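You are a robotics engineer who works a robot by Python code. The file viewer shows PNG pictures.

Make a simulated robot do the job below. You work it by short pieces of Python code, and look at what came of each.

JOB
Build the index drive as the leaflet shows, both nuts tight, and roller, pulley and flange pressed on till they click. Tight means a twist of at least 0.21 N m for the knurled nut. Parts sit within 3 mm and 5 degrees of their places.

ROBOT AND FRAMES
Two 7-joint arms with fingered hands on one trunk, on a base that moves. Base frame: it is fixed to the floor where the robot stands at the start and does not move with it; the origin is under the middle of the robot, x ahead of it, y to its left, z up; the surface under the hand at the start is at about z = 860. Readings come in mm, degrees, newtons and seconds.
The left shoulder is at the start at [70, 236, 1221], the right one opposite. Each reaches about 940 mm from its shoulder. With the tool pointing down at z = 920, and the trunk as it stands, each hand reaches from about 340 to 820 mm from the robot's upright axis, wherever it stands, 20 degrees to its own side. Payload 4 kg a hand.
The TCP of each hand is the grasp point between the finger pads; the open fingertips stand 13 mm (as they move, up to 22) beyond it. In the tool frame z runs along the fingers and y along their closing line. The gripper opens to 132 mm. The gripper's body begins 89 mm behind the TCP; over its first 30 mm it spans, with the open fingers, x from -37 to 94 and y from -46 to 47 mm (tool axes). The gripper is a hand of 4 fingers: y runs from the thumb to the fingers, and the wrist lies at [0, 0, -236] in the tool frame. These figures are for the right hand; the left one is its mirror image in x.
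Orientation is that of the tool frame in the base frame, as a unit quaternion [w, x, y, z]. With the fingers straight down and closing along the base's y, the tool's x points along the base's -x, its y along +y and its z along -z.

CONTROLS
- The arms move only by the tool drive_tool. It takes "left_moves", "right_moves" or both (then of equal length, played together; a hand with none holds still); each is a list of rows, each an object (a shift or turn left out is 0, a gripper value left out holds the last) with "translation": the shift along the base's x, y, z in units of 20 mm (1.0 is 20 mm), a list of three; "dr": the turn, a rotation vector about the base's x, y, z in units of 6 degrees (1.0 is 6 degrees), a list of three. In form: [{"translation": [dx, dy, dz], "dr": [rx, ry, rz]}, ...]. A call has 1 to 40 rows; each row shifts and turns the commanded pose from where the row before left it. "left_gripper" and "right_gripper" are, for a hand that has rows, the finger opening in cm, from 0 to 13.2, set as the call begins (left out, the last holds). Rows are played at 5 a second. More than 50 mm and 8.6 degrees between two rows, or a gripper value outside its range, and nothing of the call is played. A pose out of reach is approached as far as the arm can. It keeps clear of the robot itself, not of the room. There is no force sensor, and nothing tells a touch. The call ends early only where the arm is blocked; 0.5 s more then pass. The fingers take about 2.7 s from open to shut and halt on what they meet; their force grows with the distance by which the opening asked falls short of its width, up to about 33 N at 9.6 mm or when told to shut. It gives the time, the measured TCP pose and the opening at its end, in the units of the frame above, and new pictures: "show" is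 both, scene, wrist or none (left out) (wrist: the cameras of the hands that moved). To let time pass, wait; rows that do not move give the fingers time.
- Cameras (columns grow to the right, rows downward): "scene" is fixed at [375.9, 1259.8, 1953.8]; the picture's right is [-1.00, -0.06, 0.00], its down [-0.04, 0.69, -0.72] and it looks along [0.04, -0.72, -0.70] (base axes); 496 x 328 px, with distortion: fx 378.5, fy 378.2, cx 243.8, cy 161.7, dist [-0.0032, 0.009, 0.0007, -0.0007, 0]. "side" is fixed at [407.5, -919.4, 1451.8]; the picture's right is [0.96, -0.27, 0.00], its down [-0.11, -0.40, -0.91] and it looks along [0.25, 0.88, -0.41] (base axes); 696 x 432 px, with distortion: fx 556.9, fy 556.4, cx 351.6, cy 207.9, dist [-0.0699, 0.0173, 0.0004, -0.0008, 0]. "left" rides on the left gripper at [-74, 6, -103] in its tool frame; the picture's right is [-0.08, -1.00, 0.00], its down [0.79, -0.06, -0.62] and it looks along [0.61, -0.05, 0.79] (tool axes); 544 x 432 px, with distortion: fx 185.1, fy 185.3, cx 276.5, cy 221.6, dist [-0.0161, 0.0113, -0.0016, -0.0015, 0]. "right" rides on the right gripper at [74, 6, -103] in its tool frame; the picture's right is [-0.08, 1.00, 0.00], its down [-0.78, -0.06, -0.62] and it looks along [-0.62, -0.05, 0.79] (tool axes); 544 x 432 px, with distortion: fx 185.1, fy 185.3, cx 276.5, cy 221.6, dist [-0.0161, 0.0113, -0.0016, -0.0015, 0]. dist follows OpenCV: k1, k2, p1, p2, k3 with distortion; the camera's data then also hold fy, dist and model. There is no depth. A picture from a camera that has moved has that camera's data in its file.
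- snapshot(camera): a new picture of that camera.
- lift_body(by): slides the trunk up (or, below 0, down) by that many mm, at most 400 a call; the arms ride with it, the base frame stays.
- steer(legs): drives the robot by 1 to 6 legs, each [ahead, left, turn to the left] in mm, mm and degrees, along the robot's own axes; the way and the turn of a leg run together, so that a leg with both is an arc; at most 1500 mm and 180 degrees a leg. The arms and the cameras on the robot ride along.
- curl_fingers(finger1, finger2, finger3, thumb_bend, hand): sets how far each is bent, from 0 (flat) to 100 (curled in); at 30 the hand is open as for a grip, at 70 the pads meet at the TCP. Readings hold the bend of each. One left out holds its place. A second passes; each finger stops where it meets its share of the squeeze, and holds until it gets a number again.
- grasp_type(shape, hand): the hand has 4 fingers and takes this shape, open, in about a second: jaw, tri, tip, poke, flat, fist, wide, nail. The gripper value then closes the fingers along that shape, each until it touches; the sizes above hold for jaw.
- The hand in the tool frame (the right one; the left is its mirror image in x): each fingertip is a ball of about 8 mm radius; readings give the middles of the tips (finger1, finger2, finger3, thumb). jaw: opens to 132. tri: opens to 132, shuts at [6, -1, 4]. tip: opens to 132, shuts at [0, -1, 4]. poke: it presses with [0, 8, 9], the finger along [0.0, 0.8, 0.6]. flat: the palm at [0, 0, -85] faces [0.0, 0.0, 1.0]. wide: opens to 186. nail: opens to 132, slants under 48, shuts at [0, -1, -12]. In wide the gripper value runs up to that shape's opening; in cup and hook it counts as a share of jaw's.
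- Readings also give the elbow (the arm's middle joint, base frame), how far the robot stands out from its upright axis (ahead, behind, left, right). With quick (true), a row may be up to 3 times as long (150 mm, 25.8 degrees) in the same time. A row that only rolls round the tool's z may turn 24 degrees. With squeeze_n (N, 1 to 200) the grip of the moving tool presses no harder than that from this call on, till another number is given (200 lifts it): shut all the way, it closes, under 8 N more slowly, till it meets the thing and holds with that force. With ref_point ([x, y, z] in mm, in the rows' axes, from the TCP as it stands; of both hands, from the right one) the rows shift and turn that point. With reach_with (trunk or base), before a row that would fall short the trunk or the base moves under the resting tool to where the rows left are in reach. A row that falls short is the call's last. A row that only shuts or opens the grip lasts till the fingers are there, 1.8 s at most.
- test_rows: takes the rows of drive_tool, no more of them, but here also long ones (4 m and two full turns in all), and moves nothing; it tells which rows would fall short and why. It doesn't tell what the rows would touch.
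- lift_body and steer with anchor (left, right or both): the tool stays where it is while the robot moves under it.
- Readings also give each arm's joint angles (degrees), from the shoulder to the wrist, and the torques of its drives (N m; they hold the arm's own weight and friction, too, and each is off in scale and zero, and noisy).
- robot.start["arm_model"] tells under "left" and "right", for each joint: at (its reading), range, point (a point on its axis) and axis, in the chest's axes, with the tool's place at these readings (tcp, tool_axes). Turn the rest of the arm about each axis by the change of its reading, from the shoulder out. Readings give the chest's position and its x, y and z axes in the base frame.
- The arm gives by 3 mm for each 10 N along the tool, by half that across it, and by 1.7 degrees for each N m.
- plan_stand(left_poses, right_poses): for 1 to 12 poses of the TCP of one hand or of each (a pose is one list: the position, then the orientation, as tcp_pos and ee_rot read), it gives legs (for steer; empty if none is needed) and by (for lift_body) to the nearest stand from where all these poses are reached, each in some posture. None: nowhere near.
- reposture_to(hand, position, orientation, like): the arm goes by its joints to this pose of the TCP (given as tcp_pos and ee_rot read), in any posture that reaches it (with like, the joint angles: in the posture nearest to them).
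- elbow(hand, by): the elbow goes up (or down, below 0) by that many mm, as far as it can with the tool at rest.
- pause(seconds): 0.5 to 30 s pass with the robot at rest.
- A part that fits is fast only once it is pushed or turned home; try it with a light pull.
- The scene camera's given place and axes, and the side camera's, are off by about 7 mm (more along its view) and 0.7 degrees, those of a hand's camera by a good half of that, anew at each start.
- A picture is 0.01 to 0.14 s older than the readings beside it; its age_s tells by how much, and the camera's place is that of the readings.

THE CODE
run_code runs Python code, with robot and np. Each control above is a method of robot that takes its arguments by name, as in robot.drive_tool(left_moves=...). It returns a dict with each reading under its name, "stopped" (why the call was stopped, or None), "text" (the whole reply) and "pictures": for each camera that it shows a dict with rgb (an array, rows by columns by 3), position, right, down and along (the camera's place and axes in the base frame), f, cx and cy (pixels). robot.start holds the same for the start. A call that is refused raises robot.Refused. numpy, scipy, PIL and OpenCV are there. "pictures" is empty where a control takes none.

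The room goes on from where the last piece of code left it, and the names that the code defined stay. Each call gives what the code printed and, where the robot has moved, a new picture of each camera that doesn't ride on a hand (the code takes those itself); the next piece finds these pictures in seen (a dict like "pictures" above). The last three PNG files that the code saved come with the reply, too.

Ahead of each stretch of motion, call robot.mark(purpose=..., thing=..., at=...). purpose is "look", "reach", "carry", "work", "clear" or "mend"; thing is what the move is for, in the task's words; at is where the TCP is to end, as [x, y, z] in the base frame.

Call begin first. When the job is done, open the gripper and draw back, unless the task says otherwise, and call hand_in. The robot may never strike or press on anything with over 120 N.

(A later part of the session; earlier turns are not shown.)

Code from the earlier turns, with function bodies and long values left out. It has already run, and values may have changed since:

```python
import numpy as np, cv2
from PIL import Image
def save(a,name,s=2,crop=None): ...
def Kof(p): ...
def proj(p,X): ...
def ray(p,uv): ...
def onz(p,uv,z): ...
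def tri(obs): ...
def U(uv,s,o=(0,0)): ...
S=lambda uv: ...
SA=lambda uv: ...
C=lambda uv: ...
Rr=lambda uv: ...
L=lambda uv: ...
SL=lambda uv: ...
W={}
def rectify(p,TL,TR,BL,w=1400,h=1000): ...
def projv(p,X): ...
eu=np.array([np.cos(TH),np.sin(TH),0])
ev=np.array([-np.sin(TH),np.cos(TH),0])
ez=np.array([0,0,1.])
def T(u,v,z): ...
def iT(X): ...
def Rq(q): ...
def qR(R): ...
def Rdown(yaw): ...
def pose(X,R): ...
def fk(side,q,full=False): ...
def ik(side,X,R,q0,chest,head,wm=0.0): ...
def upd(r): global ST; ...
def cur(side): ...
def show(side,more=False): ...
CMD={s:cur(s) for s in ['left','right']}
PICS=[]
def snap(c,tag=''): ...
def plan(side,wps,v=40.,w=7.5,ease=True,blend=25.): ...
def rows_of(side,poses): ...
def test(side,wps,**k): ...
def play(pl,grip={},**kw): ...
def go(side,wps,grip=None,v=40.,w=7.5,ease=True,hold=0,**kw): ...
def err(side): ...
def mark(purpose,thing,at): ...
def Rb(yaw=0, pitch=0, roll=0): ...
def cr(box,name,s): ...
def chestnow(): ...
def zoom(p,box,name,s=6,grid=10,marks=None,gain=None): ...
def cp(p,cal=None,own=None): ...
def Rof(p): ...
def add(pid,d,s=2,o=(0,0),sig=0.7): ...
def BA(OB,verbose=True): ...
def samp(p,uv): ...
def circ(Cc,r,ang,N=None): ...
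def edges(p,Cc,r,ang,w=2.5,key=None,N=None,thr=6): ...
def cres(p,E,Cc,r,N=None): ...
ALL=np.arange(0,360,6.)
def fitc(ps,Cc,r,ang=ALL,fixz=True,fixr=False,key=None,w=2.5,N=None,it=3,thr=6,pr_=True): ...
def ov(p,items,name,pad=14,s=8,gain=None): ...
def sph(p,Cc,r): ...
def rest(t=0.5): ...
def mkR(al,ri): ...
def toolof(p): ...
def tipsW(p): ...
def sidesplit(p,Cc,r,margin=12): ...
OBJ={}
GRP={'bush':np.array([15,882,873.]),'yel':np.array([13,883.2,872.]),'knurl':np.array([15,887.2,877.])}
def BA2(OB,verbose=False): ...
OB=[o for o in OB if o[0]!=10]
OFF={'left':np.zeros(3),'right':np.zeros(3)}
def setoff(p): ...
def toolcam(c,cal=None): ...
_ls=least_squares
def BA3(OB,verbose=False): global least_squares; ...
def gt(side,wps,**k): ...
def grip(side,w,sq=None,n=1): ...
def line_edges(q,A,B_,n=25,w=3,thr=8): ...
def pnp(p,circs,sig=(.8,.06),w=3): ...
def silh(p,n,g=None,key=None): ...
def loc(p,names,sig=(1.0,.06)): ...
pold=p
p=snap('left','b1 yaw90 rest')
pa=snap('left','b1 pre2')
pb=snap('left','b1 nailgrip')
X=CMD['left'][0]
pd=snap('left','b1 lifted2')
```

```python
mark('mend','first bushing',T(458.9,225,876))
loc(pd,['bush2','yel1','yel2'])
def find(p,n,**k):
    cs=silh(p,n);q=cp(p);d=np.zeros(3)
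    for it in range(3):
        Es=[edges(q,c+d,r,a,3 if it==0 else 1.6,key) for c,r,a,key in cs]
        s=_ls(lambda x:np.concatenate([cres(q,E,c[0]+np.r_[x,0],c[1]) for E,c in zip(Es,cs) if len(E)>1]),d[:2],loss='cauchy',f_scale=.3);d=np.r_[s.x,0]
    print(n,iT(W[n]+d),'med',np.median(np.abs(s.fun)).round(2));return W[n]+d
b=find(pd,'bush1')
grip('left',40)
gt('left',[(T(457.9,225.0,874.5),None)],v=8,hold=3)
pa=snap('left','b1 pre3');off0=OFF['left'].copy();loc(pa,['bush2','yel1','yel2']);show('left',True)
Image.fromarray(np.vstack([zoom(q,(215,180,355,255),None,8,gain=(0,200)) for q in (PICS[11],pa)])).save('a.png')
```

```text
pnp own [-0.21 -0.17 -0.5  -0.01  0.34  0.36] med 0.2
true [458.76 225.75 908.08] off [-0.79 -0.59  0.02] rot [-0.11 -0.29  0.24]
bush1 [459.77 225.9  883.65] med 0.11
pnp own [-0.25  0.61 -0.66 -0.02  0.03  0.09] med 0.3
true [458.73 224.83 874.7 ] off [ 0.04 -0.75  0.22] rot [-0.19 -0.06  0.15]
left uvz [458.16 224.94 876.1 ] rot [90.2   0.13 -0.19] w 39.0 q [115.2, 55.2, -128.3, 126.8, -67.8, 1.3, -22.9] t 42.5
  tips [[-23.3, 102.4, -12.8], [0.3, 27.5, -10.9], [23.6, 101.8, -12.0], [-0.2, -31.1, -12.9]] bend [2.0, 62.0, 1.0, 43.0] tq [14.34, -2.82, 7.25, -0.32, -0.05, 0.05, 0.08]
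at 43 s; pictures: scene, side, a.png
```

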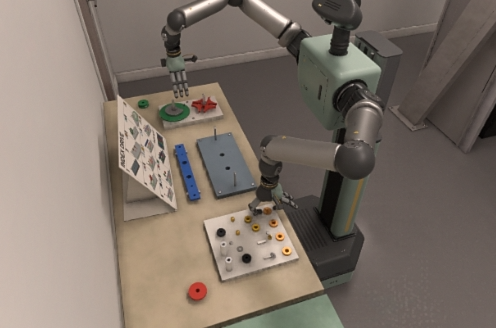

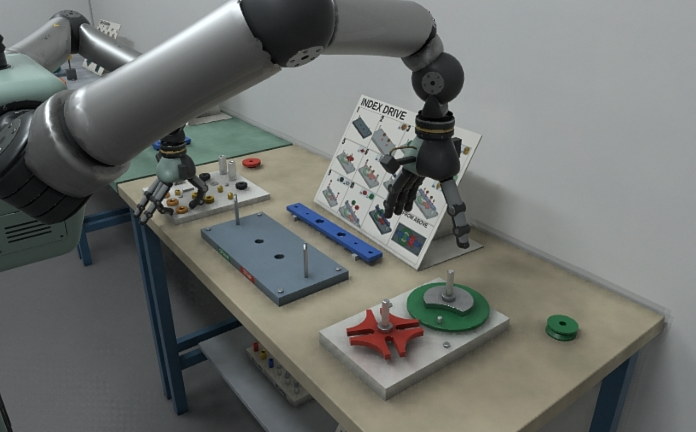

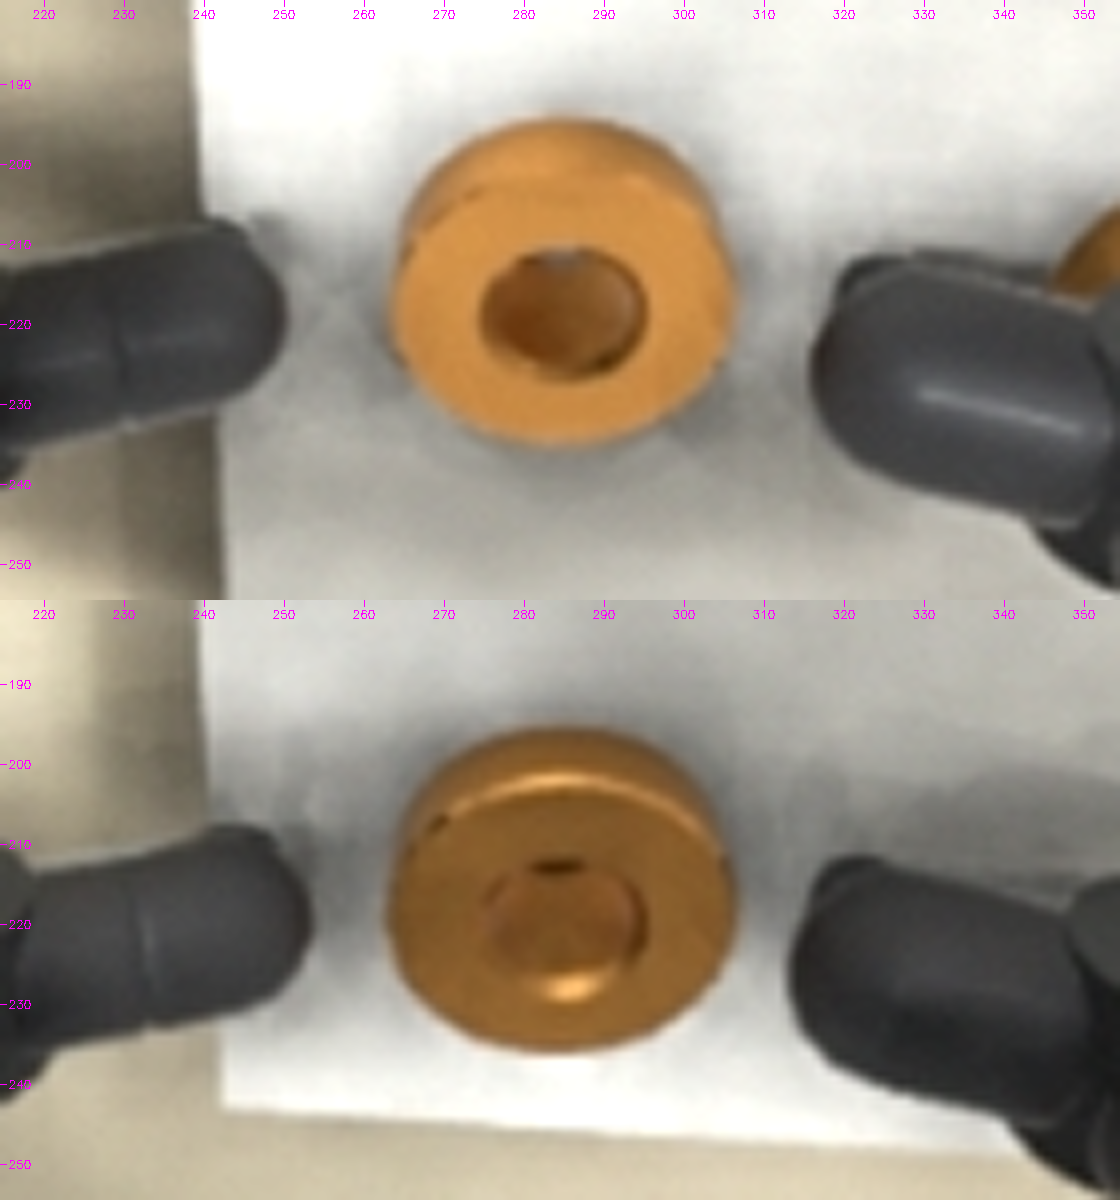

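```python
go('left',[(CMD['left'][0]-2.5*ez,None)],hold=3)
pa=snap('left','b1 pre4');loc(pa,['bush2','yel1','yel2']);show('left',True)
zoom(pa,(215,180,355,255),'a.png',8,gain=(0,200))
```

```text
pnp own [-0.27 -0.36 -1.35 -0.02  0.03  0.24] med 0.22
true [458.63 225.09 872.67] off [-0.06 -0.5   0.69] rot [-0.25 -0.    0.15]
left uvz [458.94 225.28 873.2 ] rot [90.2   0.13 -0.19] w 39.3 q [114.9, 55.2, -128.4, 126.6, -67.7, 1.1, -23.1] t 43.4
  tips [[-23.3, 102.4, -12.8], [0.3, 27.5, -10.9], [23.6, 101.8, -12.0], [-0.2, -31.1, -12.9]] bend [2.0, 62.0, 1.0, 43.0] tq [13.39, -3.92, 7.26, -1.13, -0.01, -0.06, 0.04]
at 43 s; pictures: scene, side, a.png
```

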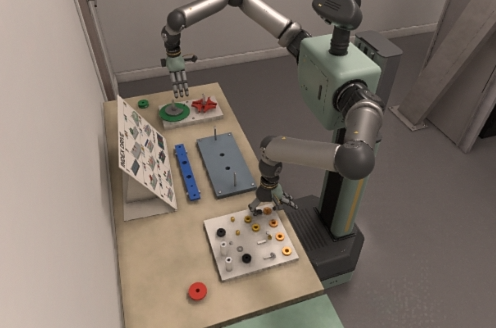

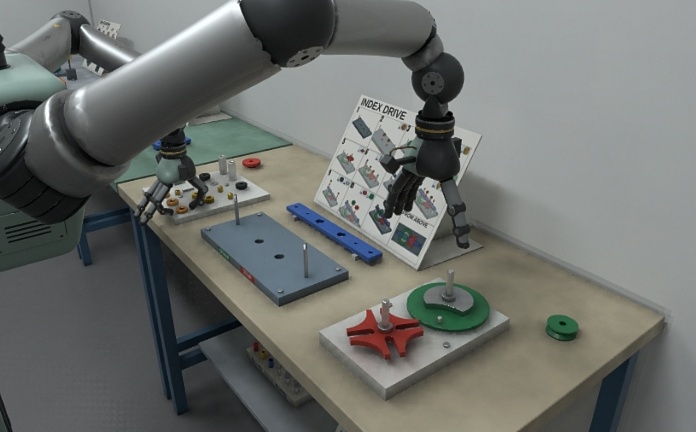

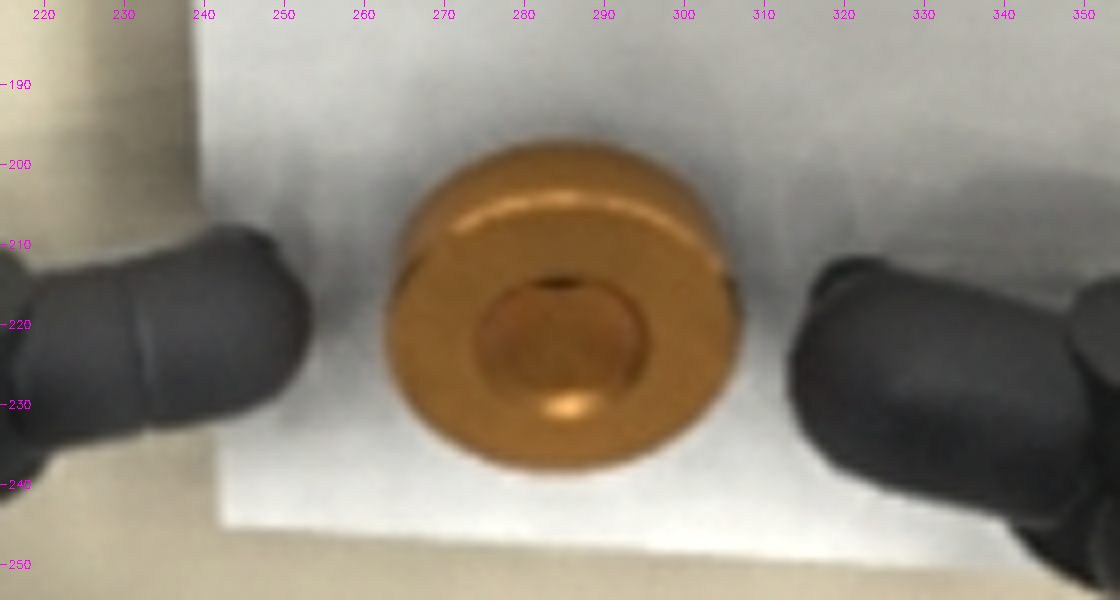

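```python
go('left',[(CMD['left'][0]-1.5*ez+0.4*ev,None)],hold=2)
pa=snap('left','b1 pre5');loc(pa,['bush2','yel1','yel2']);show('left',True)
grip('left',0,5);rest();show('left',True)
pb=snap('left','b1 nailgrip2');loc(pb,['bush2','yel1','yel2'])
Image.fromarray(np.vstack([zoom(q,(215,180,355,255),None,8,gain=(0,200)) for q in (pa,pb)])).save('a.png')
```

```text
pnp own [-0.26 -0.31 -1.39 -0.02  0.03  0.25] med 0.3
true [458.84 225.08 872.32] off [ 0.15 -0.91  1.84] rot [-0.23 -0.02  0.12]
left uvz [459.13 225.2  872.9 ] rot [90.2   0.13 -0.19] w 40.0 q [114.8, 55.1, -128.3, 126.5, -67.6, 1.1, -23.2] t 44.2
  tips [[-23.3, 102.4, -12.8], [0.3, 27.5, -10.9], [23.6, 101.8, -12.0], [-0.2, -31.1, -12.9]] bend [2.0, 62.0, 1.0, 43.0] tq [12.11, -3.66, 6.34, -0.47, 0.08, -0.16, 0.12]
left uvz [460.   224.97 873.  ] rot [90.36 -0.03 -0.16] w 29.6 q [114.8, 55.2, -128.3, 126.5, -67.5, 0.8, -23.2] t 45.4
  tips [[-23.3, 102.4, -12.8], [-0.1, 22.3, -12.7], [23.6, 102.7, -11.5], [0.2, -24.0, -13.3]] bend [2.0, 67.0, 2.0, 50.0] tq [11.76, -3.54, 5.69, -0.36, -0.13, 0.1, 0.13]
pnp own [-0.24 -0.1   0.16 -0.01  0.24  0.27] med 0.29
true [460.07 224.86 871.71] off [ 1.38 -1.13  1.24] rot [-0.16 -0.43  0.18]
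at 45 s; pictures: scene, side, a.png
```

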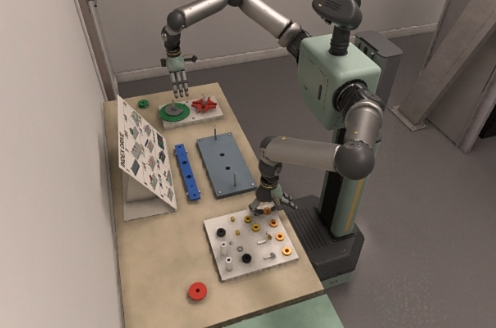

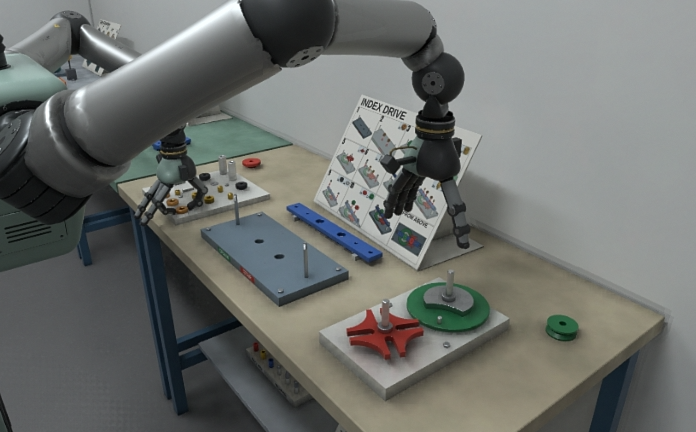

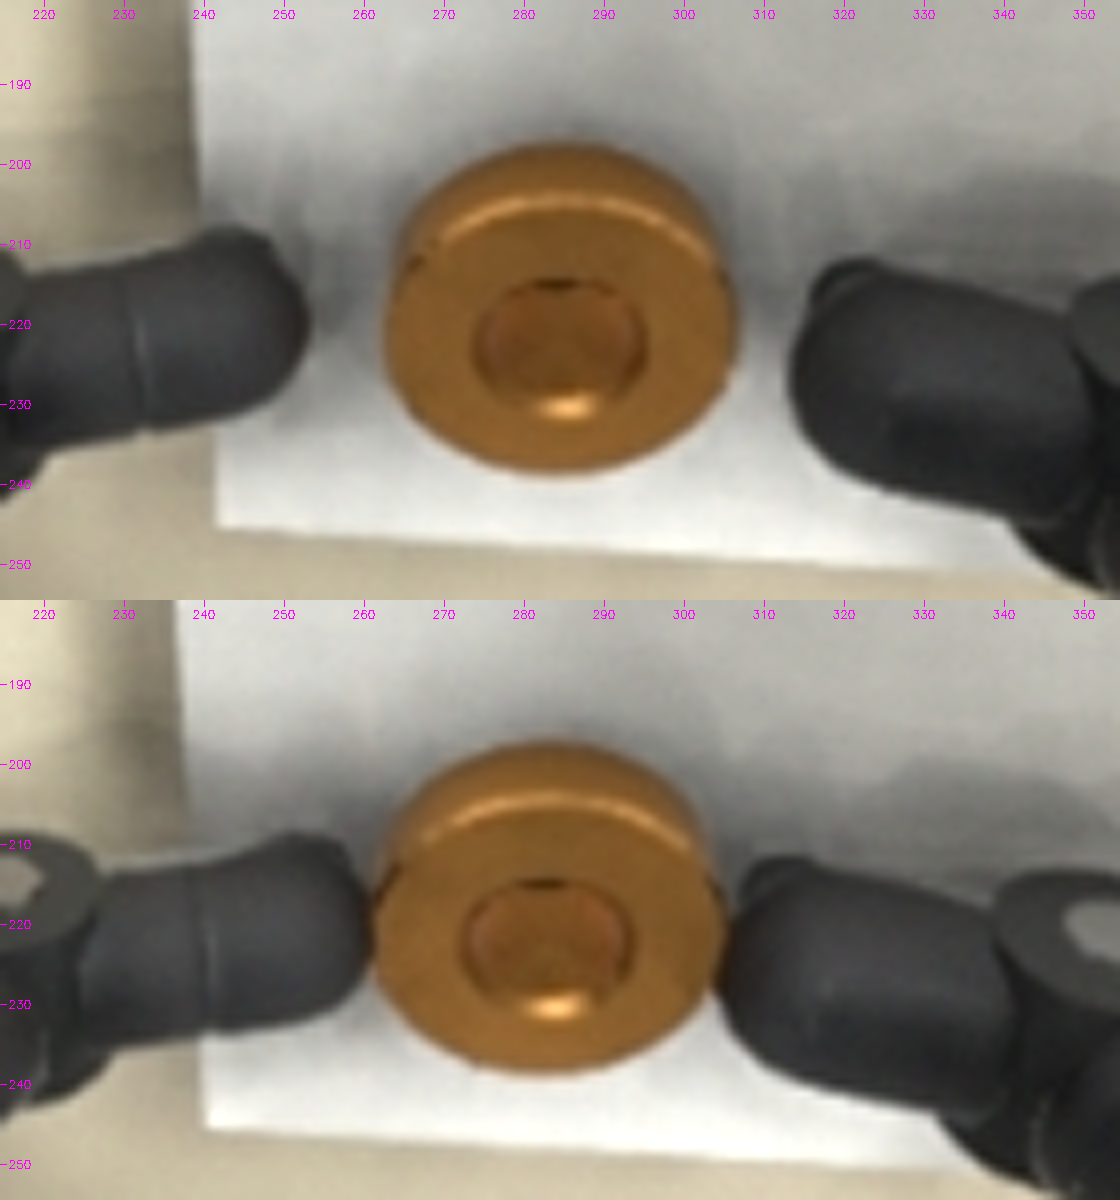

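```python
rest(0.6);show('left',True)
mark('carry','first bushing',T(534,-33,882))
X=CMD['left'][0]
go('left',[(X+T(1.5,0,8),None)],v=8,hold=1);show('left',True)
pd=snap('left','b1 lift 8');loc(pd,['bush2','yel1','yel2'])
zoom(pd,(215,170,355,255),'a.png',8,gain=(0,200))
```

```text
left uvz [458.25 225.44 872.  ] rot [90.36  0.06 -0.09] w 27.4 q [114.7, 55.2, -128.4, 126.6, -67.5, 0.8, -23.2] t 46.0
  tips [[-23.0, 91.2, -2.4], [-0.9, 20.6, -12.1], [23.0, 91.4, -2.6], [0.2, -24.0, -13.3]] bend [13.0, 69.0, 12.0, 50.0] tq [12.75, -2.87, 6.31, -0.42, -0.03, -0.03, 0.1]
left uvz [460.31 225.49 880.2 ] rot [90.2  -0.03 -0.16] w 24.2 q [115.5, 55.3, -127.8, 126.7, -68.4, 1.8, -23.0] t 47.0
  tips [[-22.7, 82.6, 1.1], [0.1, 19.2, -10.9], [23.1, 82.1, 1.5], [0.1, -22.8, -12.1]] bend [23.0, 70.0, 22.0, 51.0] tq [12.96, -4.07, 7.79, -1.3, 0.07, -0.14, 0.09]
pnp own [ 0.06  0.21 -0.29 -0.02  0.04  0.21] med 0.29
true [460.05 225.36 878.76] off [-0.14 -0.63  0.28] rot [-0.26 -0.05  0.14]
at 47 s; pictures: scene, side, a.png
```

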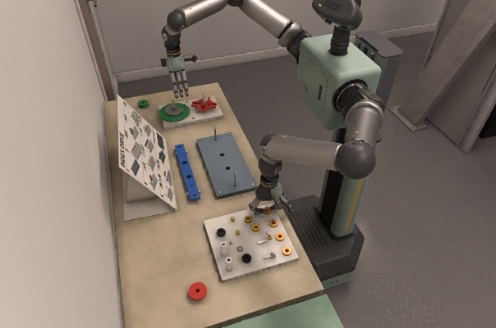

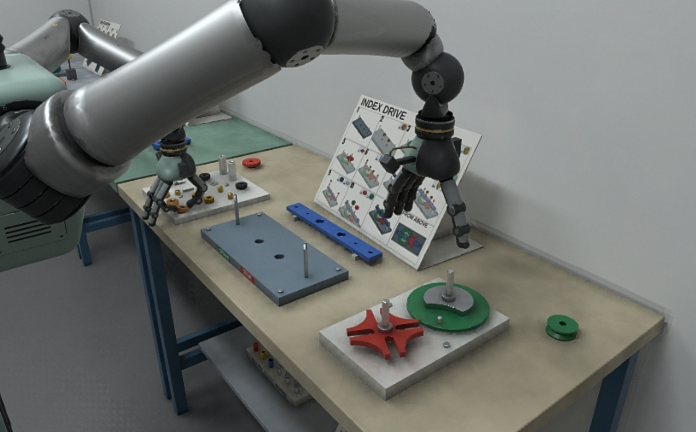

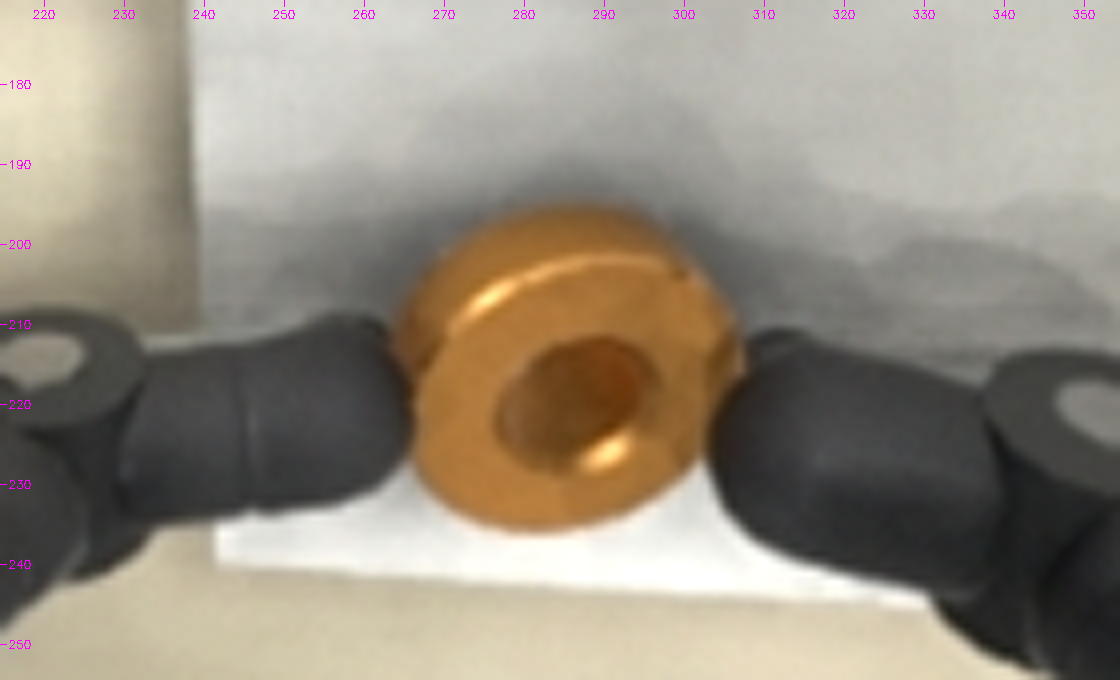

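```python
rest();show('left',True)
mark('mend','first bushing',T(458.0,225.2,872))
go('left',[(T(458.2,225.9,873.5),None)],v=4,hold=1);show('left',True)
pa=snap('left','b1 back')
grip('left',37,n=3);show('left',True)
go('left',[(T(458.2,225.9,870.8),None)],hold=2)
pb=snap('left','b1 open');loc(pb,['bush2','yel1','yel2']);b=find(pb,'bush1')
Image.fromarray(np.vstack([zoom(q,(215,180,355,255),None,8,gain=(0,200)) for q in (pa,pb)])).save('a.png')
```

```text
left uvz [460.28 225.4  880.3 ] rot [90.2  -0.03 -0.16] w 23.6 q [115.5, 55.3, -127.8, 126.7, -68.4, 1.9, -23.0] t 47.5
  tips [[-22.7, 82.6, 1.1], [0.5, 18.7, -10.9], [23.1, 82.1, 1.5], [0.1, -22.7, -12.0]] bend [23.0, 70.0, 22.0, 51.0] tq [13.73, -3.58, 7.57, -0.57, 0.09, -0.1, 0.15]
left uvz [459.57 224.7  877.1 ] rot [90.2  -0.28 -0.19] w 24.9 q [116.1, 54.9, -129.1, 126.9, -67.2, 1.4, -22.8] t 48.1
  tips [[-22.7, 82.6, 1.1], [-0.2, 19.0, -10.7], [23.1, 82.1, 1.5], [-0.3, -22.3, -13.7]] bend [23.0, 69.0, 22.0, 50.0] tq [10.29, -3.92, 5.6, 0.16, 0.2, 0.24, 0.09]
left uvz [459.27 225.57 874.4 ] rot [90.11  0.06 -0.09] w 37.1 q [115.7, 54.8, -129.3, 126.7, -67.1, 1.4, -22.8] t 50.1
  tips [[-23.0, 102.4, -11.5], [0.5, 25.4, -10.9], [23.5, 102.0, -11.3], [0.2, -27.2, -11.1]] bend [1.0, 63.0, 2.0, 45.0] tq [13.98, -3.58, 7.39, -0.56, -0.03, -0.01, 0.04]
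pnp own [-0.08 -0.45 -0.54 -0.03  0.03  0.19] med 0.3
true [458.75 224.86 872.39] off [ 0.55 -1.04  1.59] rot [-0.17 -0.15  0.15]
bush1 [459.68 225.35 883.65] med 0.1
at 51 s; pictures: scene, side, a.png
```

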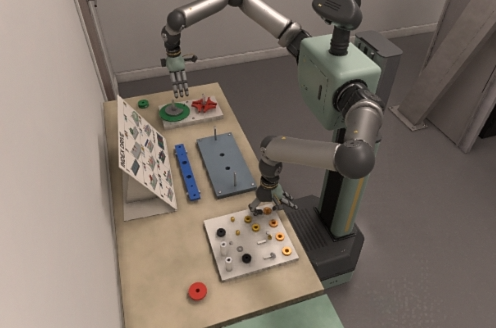

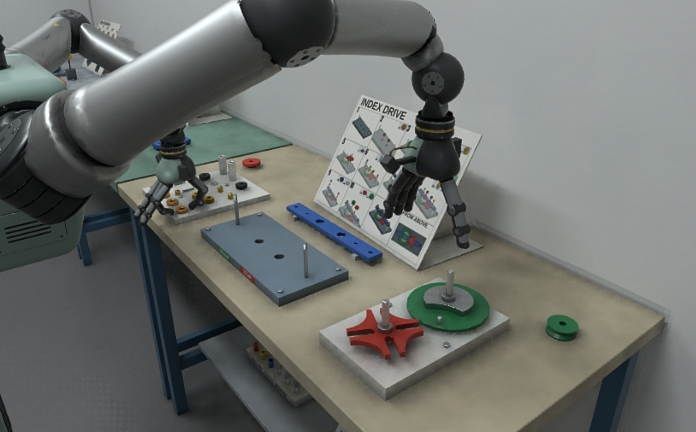

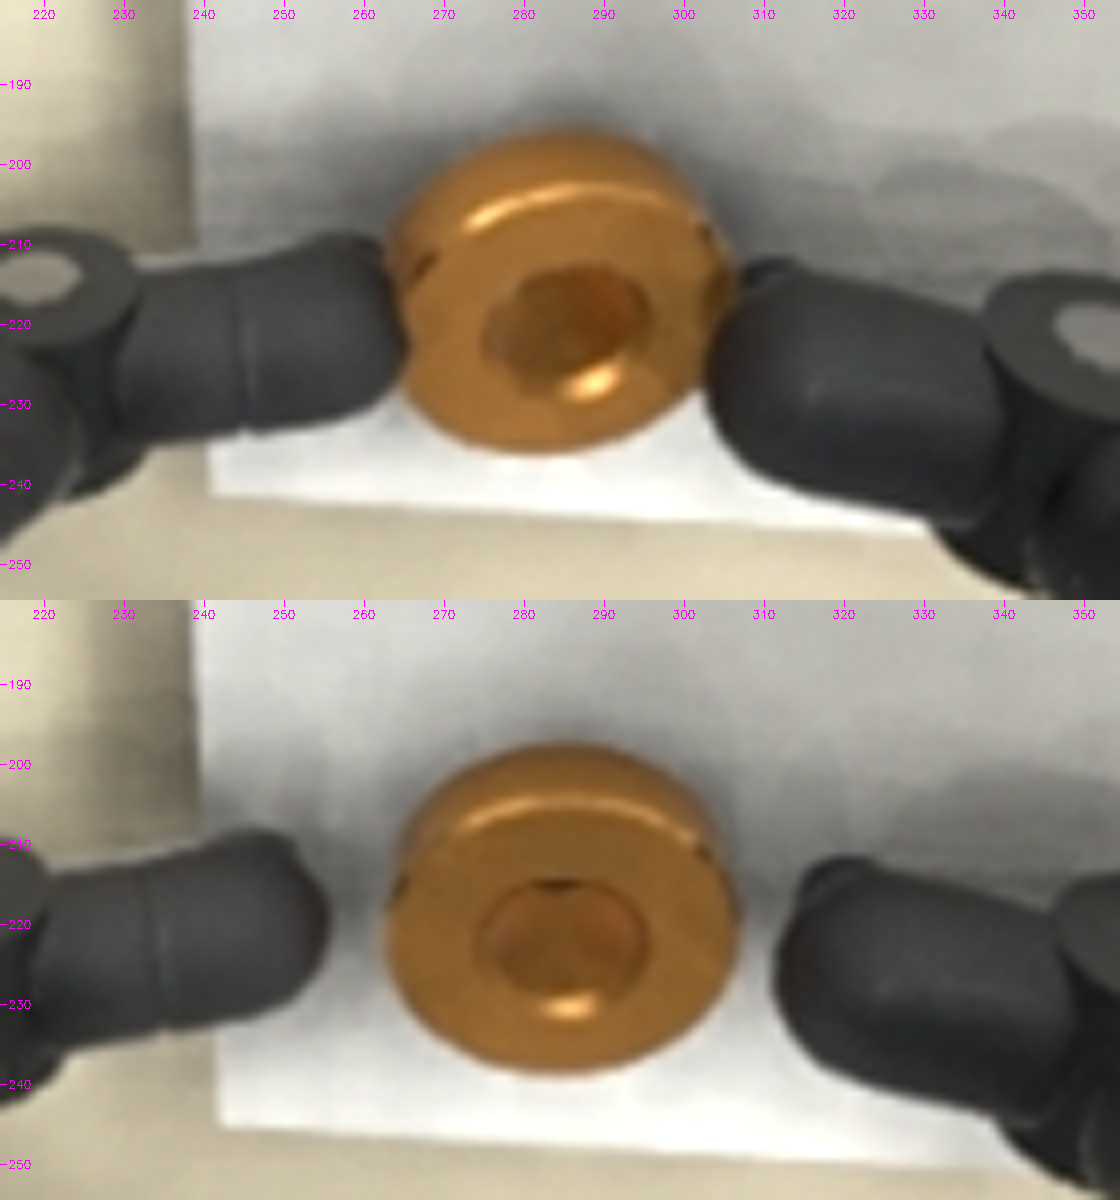

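```python
grip('left',0,12);rest(0.8);show('left',True)
pa=snap('left','b1 grip4');loc(pa,['bush2','yel1','yel2'])
mark('carry','first bushing',T(534,-33,882))
X=CMD['left'][0]
play({'left':[(X+T(0,0,z),CMD['left'][1]) for z in (1.5,3,5,8,8)]});show('left',True)
pb=snap('left','b1 lift4');loc(pb,['bush2','yel1','yel2'])
Image.fromarray(np.vstack([zoom(q,(215,180,355,255),None,8,gain=(0,200)) for q in (pa,pb)])).save('a.png')
```

```text
left uvz [458.53 225.87 871.6 ] rot [90.11  0.06 -0.09] w 25.2 q [115.5, 54.9, -129.3, 126.7, -67.0, 1.0, -23.0] t 52.4
  tips [[-22.5, 92.2, -3.9], [-0.3, 19.0, -12.0], [23.2, 91.9, -3.5], [-0.3, -23.8, -14.2]] bend [11.0, 70.0, 12.0, 50.0] tq [13.16, -3.53, 7.15, -0.93, -0.02, -0.06, 0.1]
pnp own [-0.24  0.05 -0.18 -0.02  0.04  0.24] med 0.3
true [458.45 225.07 871.6 ] off [ 0.25 -0.83  0.8 ] rot [-0.21 -0.1   0.11]
left uvz [457.09 226.32 880.  ] rot [90.11  0.06 -0.09] w 24.1 q [116.4, 55.3, -128.8, 127.2, -67.9, 2.0, -22.8] t 53.6
  tips [[-23.2, 86.1, 0.8], [0.4, 19.4, -10.7], [23.2, 77.6, 3.4], [0.4, -22.6, -13.0]] bend [16.0, 70.0, 26.0, 50.0] tq [13.77, -3.72, 7.7, -0.6, -0.1, 0.09, 0.07]
pnp own [ 0.47 -0.55 -0.41 -0.03  0.04  0.28] med 0.29
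true [457.85 225.77 879.08] off [-0.35 -0.13  0.28] rot [-0.22 -0.02  0.11]
at 54 s; pictures: scene, side, a.png
```

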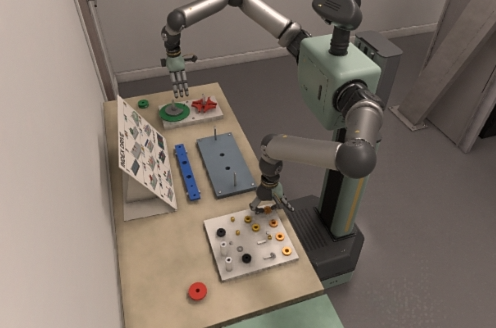

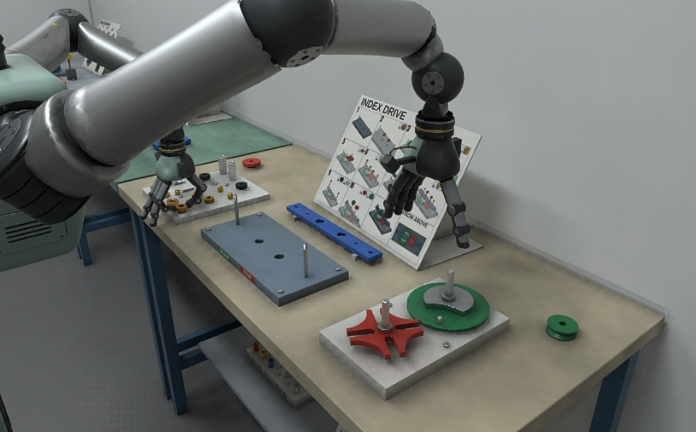

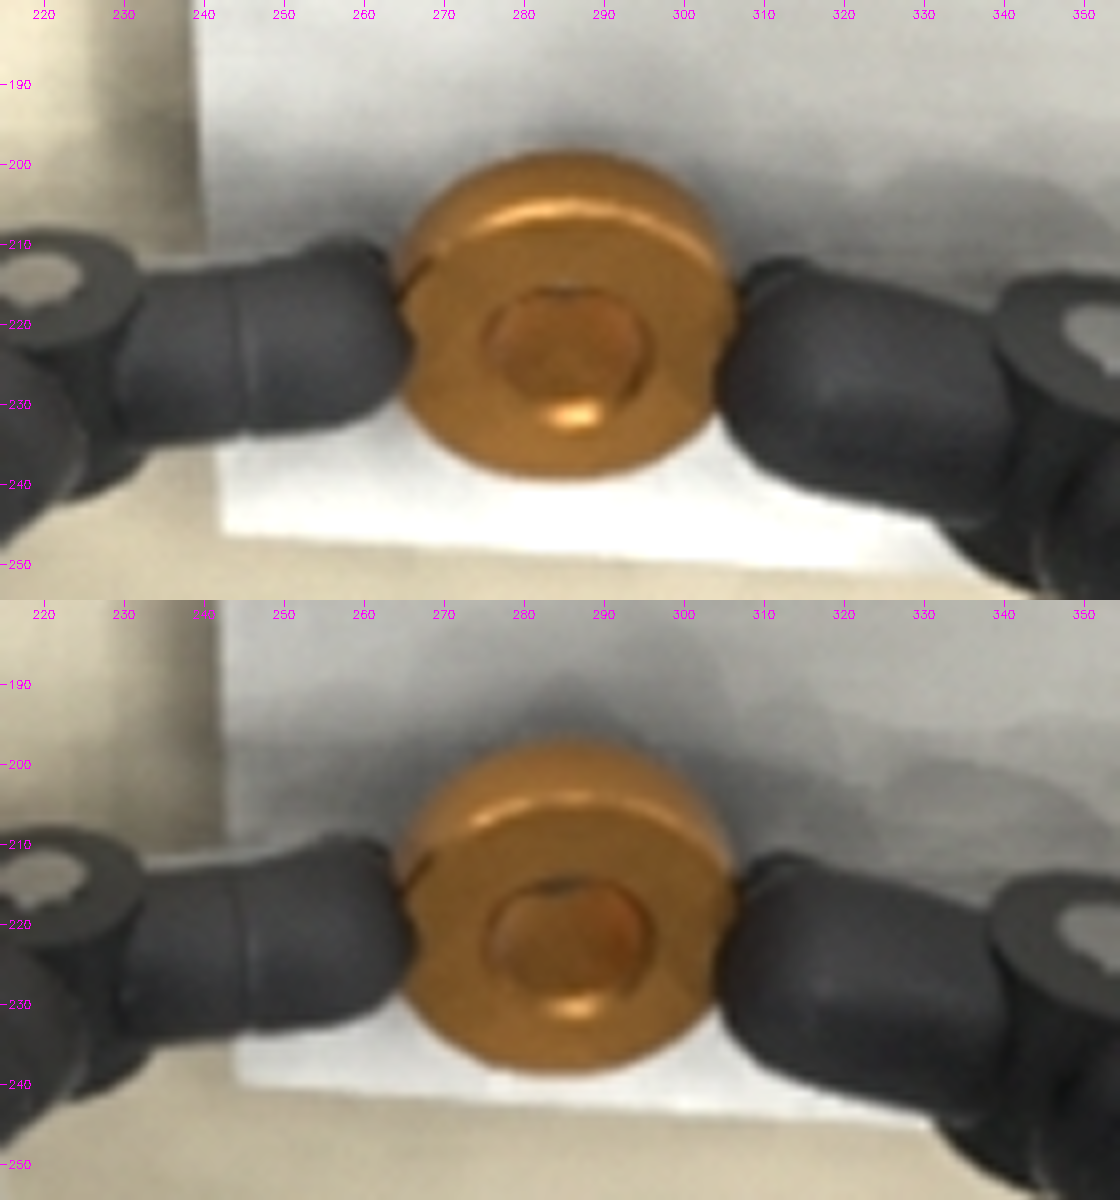

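```python
X=CMD['left'][0]
play({'left':[(X+T(0,0,z),CMD['left'][1]) for z in (4,10,18,30,40,40)]});show('left',True)
pc=snap('left','b1 lift5')
Image.fromarray(np.vstack([zoom(q,(215,170,355,255),None,8,gain=(0,200)) for q in (pb,pc)])).save('a.png')
```

```text
left uvz [457.04 226.45 920.1 ] rot [90.11 -0.03 -0.16] w 24.1 q [121.2, 56.4, -125.9, 129.0, -72.3, 7.3, -21.6] t 55.0
  tips [[-23.2, 86.1, 0.8], [0.4, 19.4, -10.7], [23.2, 77.6, 3.4], [0.4, -22.6, -13.0]] bend [17.0, 70.0, 26.0, 50.0] tq [13.95, -4.94, 8.25, -1.57, -0.08, 0.09, 0.16]
at 55 s; pictures: scene, side, a.png
```

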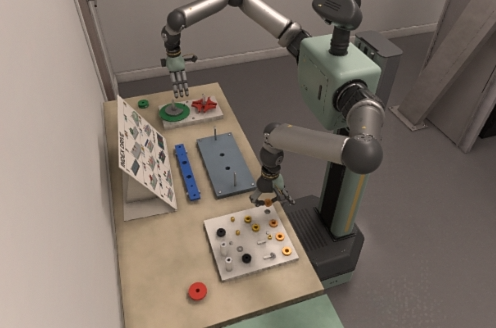

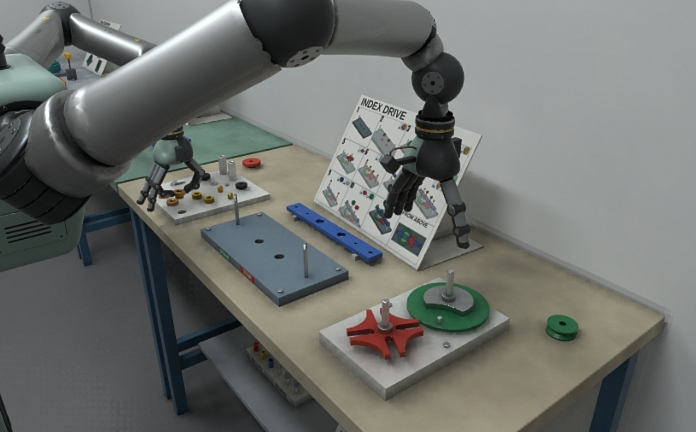

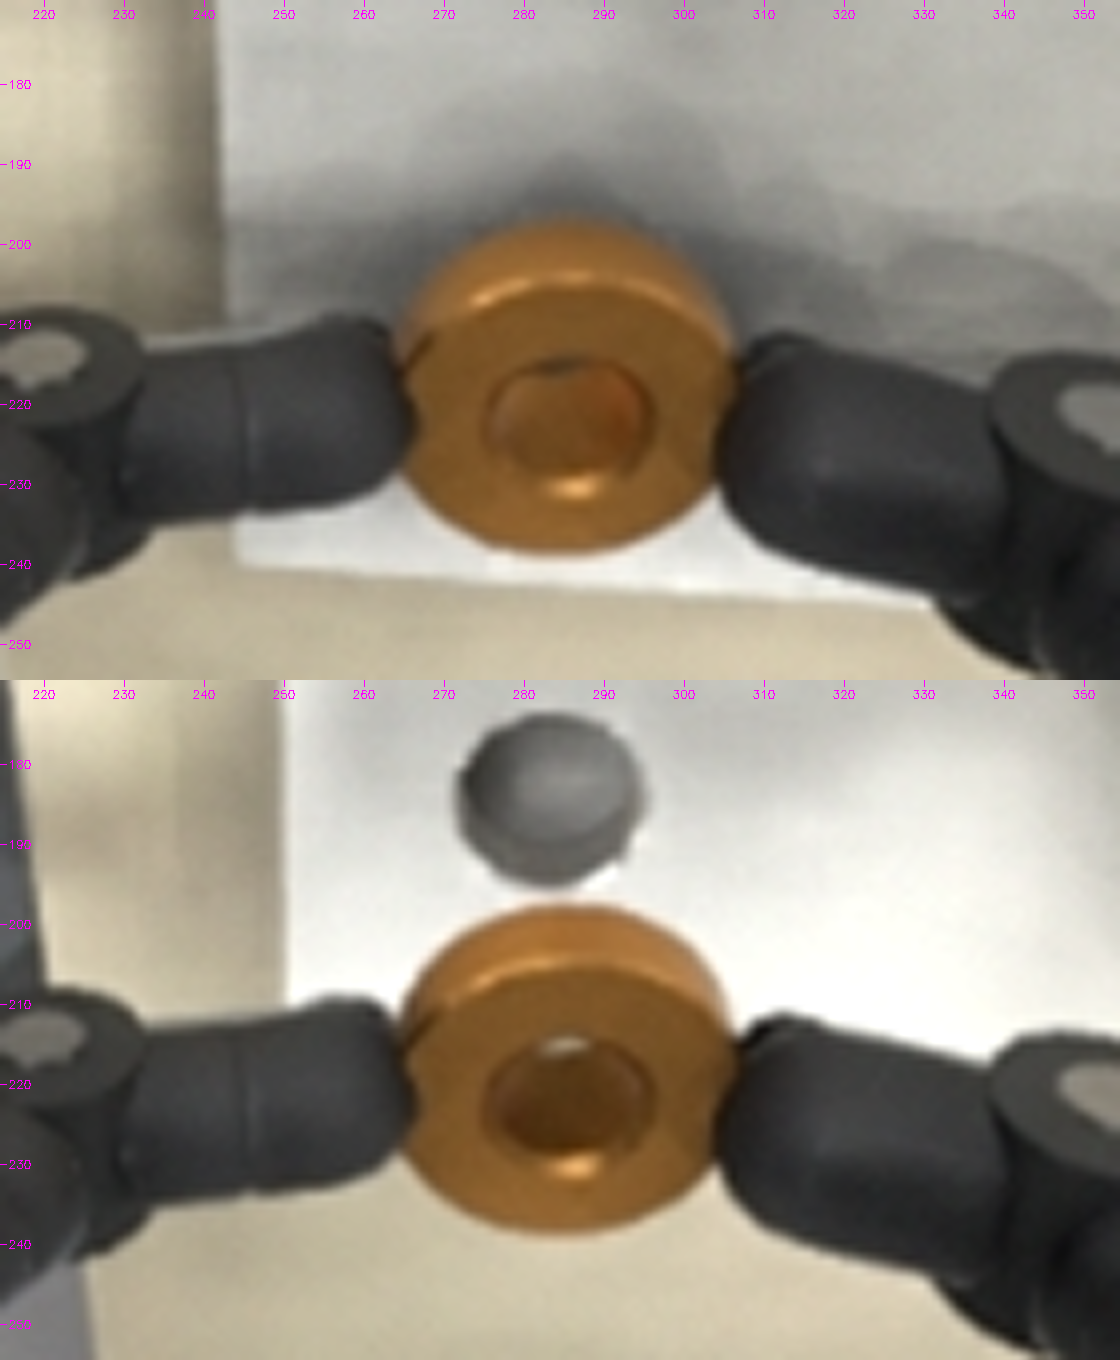

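```python
HL=T(533.9,-32.7,879.3);HR=T(533.8,-118,879.3)
go('left',[(T(470,190,972),None),(T(520,30,975),None),(T(534,-32,950),None),(T(534,-32,922),None)],v=30,hold=2);show('left',True)
p=snap('left','b1 over holeL');setoff(p)
zoom(p,(0,0,544,432),'l.png',2,grid=20)
c,r=fitc(p,HL,10.6,key=(0,.5,1),w=4)
ov(p,[(c,r),(HR,10.6)],'a.png',pad=25)
```

```text
left uvz [534.14 -32.86 922.  ] rot [90.11  0.06 -0.09] w 24.1 q [111.0, 12.1, -113.9, 102.3, -66.7, 16.0, -0.9] t 58.9
  tips [[-22.7, 87.0, 0.2], [0.4, 19.4, -10.7], [23.2, 77.6, 3.4], [0.4, -22.6, -13.0]] bend [16.0, 70.0, 26.0, 50.0] tq [19.25, 1.77, 8.12, -2.33, 0.04, -0.02, 0.05]
true [534.41 -32.82 921.28] off [ 0.41 -0.82 -0.72] rot [-0.15  0.13  0.29]
  circle [533.73 -31.82 879.3 ] r 10.39 n [60] med 0.21
at 59 s; pictures: scene, side, l.png, a.png
```

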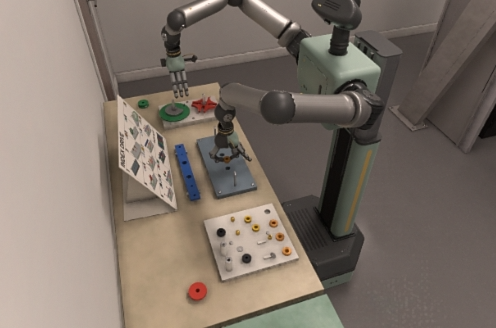

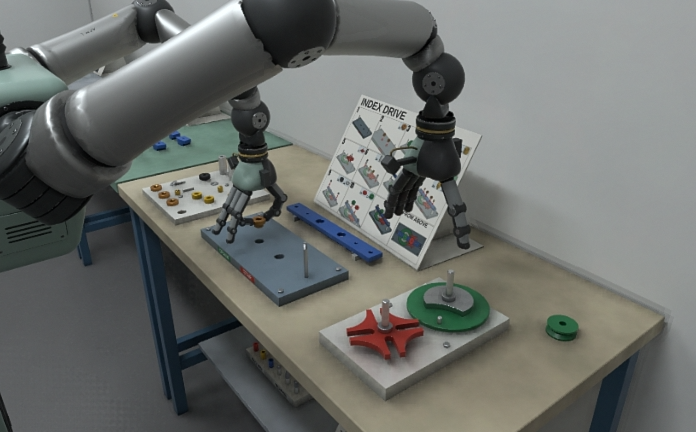

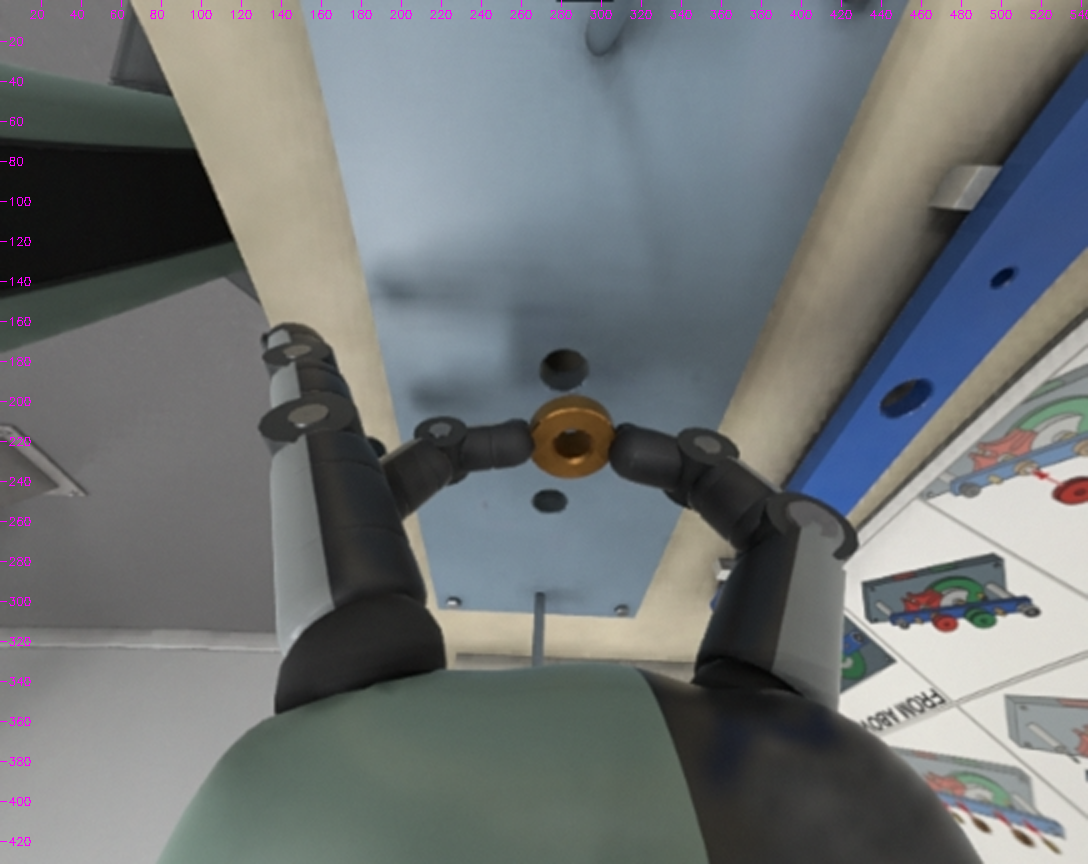

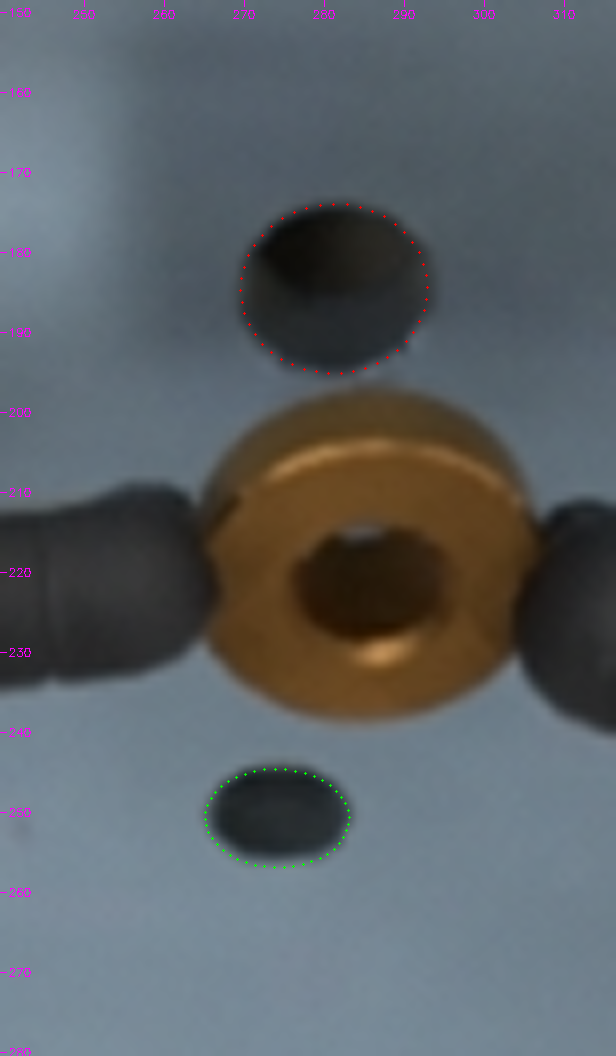

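```python
c2,r2=fitc(p,HR,10.3,key=(0,.5,1),w=3)
OB+= [(p['id'],'holeL',projv(cp(p),c[None])[0],.3),(p['id'],'holeR',projv(cp(p),c2[None])[0],.3)]
for i in (3,4):
    for n,H in (('holeL',HL),('holeR',HR)):
        cc,_=fitc(PICS[i],W[n],10.4,key=(0,.5,1),pr_=False);OB=[o for o in OB if not(o[0]==i and o[1]==n)]+[(i,n,projv(cp(PICS[i]),cc[None])[0],.3)]
cc,_=fitc(PICS[8],W['holeL'],10.4,key=(0,.5,1));OB=[o for o in OB if not(o[0]==8 and o[1]=='holeL')]+[(8,'holeL',projv(cp(PICS[8]),cc[None])[0],.4)]
add(p['id'],{'screwFR':(453,601),'screwBR':(622,609),'bridgeBigL':(906,398)})
BA3(OB)
for n in ['holeL','holeR','studL0','studL1','studR0','studR1','bridgeBigL','trayNR','bush1','screwFR','screwBR','screwFL']: print(n,iT(W[n]))
def inhand(p,g,key,ztop,xy=(0,0),ang_excl=25,w=3,free=False,N=None):
    """cylinder held in the pinch: silhouette fit; returns top centre in tool frame"""
    X,R=toolof(p);q=cp(p);n=R.apply([0,0,-1]) if N is None else N;c=X+R.apply([xy[0],xy[1],ztop]);H=g[1]-g[2]
    fa,na=sidesplit(p,c,g[0]);ay=np.degrees(np.arctan2(R.apply([0,1,0])@ev,R.apply([0,1,0])@eu))
    keep=lambda a:a[np.abs((a-ay+90)%180-90)>ang_excl]
    fa,na=keep(fa),keep(na)
    x=np.zeros(3)
    for it in range(3):
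        d=R.apply(x);Es=[edges(q,c+d,g[0],fa,w if it==0 else 1.6,key,n),edges(q,c+d-n*H,g[0],na,w if it==0 else 1.6,key,n)]
        s=_ls(lambda x:np.r_[cres(q,Es[0],c+R.apply(x),g[0],n),cres(q,Es[1],c+R.apply(x)-n*H,g[0],n),x[2]*(.01 if free else 100)],x,loss='cauchy',f_scale=.3);x=s.x
    out=np.array([xy[0],xy[1],ztop])+x;print('in hand',out,'med',np.median(np.abs(s.fun)).round(2),[len(E) for E in Es]);return out
g4=[q for q in PICS if q['tag']=='b1 grip4'][0]
for q,z in ((g4,-11.85),(pc,-10.9),(p,-10.9)): ih=inhand(q,GRP['bush'],(-1,0,1.3),z)
setoff(p)
```

```text
circle [ 534.06 -116.94  879.3 ] r 10.25 n [60] med 0.09
  circle [534.3 -31.8 878.7] r 10.15 n [60] med 0.10
scene [ 0.05 -2.36  3.93  0.57 -0.01  0.07] [5.35 5.34 4.5  0.21 0.21 0.22]
side [ 2.29  4.83 -1.43 -0.18  0.23 -0.01] [3.45 4.2  4.08 0.2  0.16 0.18]
left [-4.16  0.19 -5.72 -0.25 -0.18 -0.13] [0.35 0.51 0.77 0.1  0.09 0.09]
right [ 3.31  0.07 -2.42 -0.05  0.27  0.18] [0.93 1.19 1.19 0.15 0.12 0.11]
bush [ 14.77 883.55 875.65]
yel [ 12.43 887.27 876.5 ]
knurl [ 14.89 890.22 879.8 ]
0 [ 0. -0.  0.  0. -0.  0.]
1 [ 0. -0. -0. -0.  0. -0.]
2 [ 0.14 -0.17 -0.26  0.03  0.    0.02]
3 [-0.07  0.44  0.04 -0.01  0.06 -0.01]
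4 [ 0.08 -0.08  0.11  0.   -0.02  0.03]
5 [ 0.39 -0.04  0.56  0.06  0.03  0.06]
7 [ 0.06 -0.16 -0.11  0.   -0.02 -0.02]
8 [-0.34 -0.16 -0.25 -0.    0.01 -0.  ]
10 [-0.11  0.85  0.94 -0.    0.05 -0.  ]
11 [ 0.1   0.37  0.67 -0.03  0.01  0.  ]
14 [-0.01  0.2  -0.4   0.01 -0.03  0.03]
18 [ 0.   -0.51 -0.39  0.02 -0.   -0.05]
20 [-0.38 -0.29 -0.24 -0.07 -0.02 -0.12]
34 [ 0.09 -0.02  0.04 -0.01 -0.01  0.02]
holeL [533.97 -32.38 878.36]
holeR [ 534.02 -117.4   879.09]
studL0 [533.81  70.55 879.82]
studL1 [533.94  69.8  954.32]
studR0 [ 534.19 -219.55  879.21]
studR1 [ 534.39 -219.86  952.77]
bridgeBigL [693.57 -31.41 881.79]
trayNR [428.72 193.17 874.26]
bush1 [458.75 225.28 883.77]
screwFR [ 467.82 -234.21  881.7 ]
screwBR [ 599.98 -233.67  882.01]
screwFL [467.55  85.02 881.91]
in hand [ -0.33  -1.22 -11.85] med 0.1 [22, 21]
in hand [ -0.41  -1.31 -10.9 ] med 0.09 [22, 21]
in hand [ -0.65  -1.44 -10.9 ] med 0.1 [22, 21]
true [534.47 -32.89 921.34] off [ 0.47 -0.89 -0.66] rot [-0.16  0.12  0.27]
at 59 s; pictures: none, as the robot has not moved
```

```python
HL=T(533.9,-32.3,879.0);HR=T(534.0,-117.4,879.0)
c,r=fitc(p,HL,10.4,key=(0,.5,1))
ih=np.array([-0.55,-1.4,-10.9])
tg=c-Rb(90).apply(ih)*[1,1,0];tg[2]=897
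gt('left',[(tg,None)],v=10)
upd(robot.curl_fingers(finger1=0,finger3=0,hand='left'));show('left',True)
pa=snap('left','b1 hover')
s=pnp(pa,[(HR,10.3,ALL,(0,.5,1))]);setoff(pa)
ih2=inhand(pa,GRP['bush'],(-1,0,1.3),-10.9)
ov(pa,[(HL,10.4),(HR,10.3)],'a.png',pad=45)
```

```text
circle [533.85 -32.09 879.  ] r 10.42 n [60] med 0.20
left uvz [531.98 -32.87 896.6 ] rot [90.11  0.06 -0.09] w 101.6 q [109.5, 11.4, -116.1, 102.1, -64.4, 14.1, -0.5] t 61.0
  tips [[-23.0, 91.3, -2.2], [0.4, 19.4, -10.7], [22.7, 94.8, -5.4], [0.4, -22.6, -13.0]] bend [13.0, 70.0, 9.0, 50.0] tq [19.07, 1.65, 8.06, -2.44, -0.02, 0.0, 0.12]
true [532.99 -32.05 897.71] off [ 1.02 -0.3   0.05] rot [-0.06  0.25  0.3 ]
in hand [ -0.67  -1.3  -10.9 ] med 0.11 [22, 21]
at 61 s; pictures: scene, side, a.png
```

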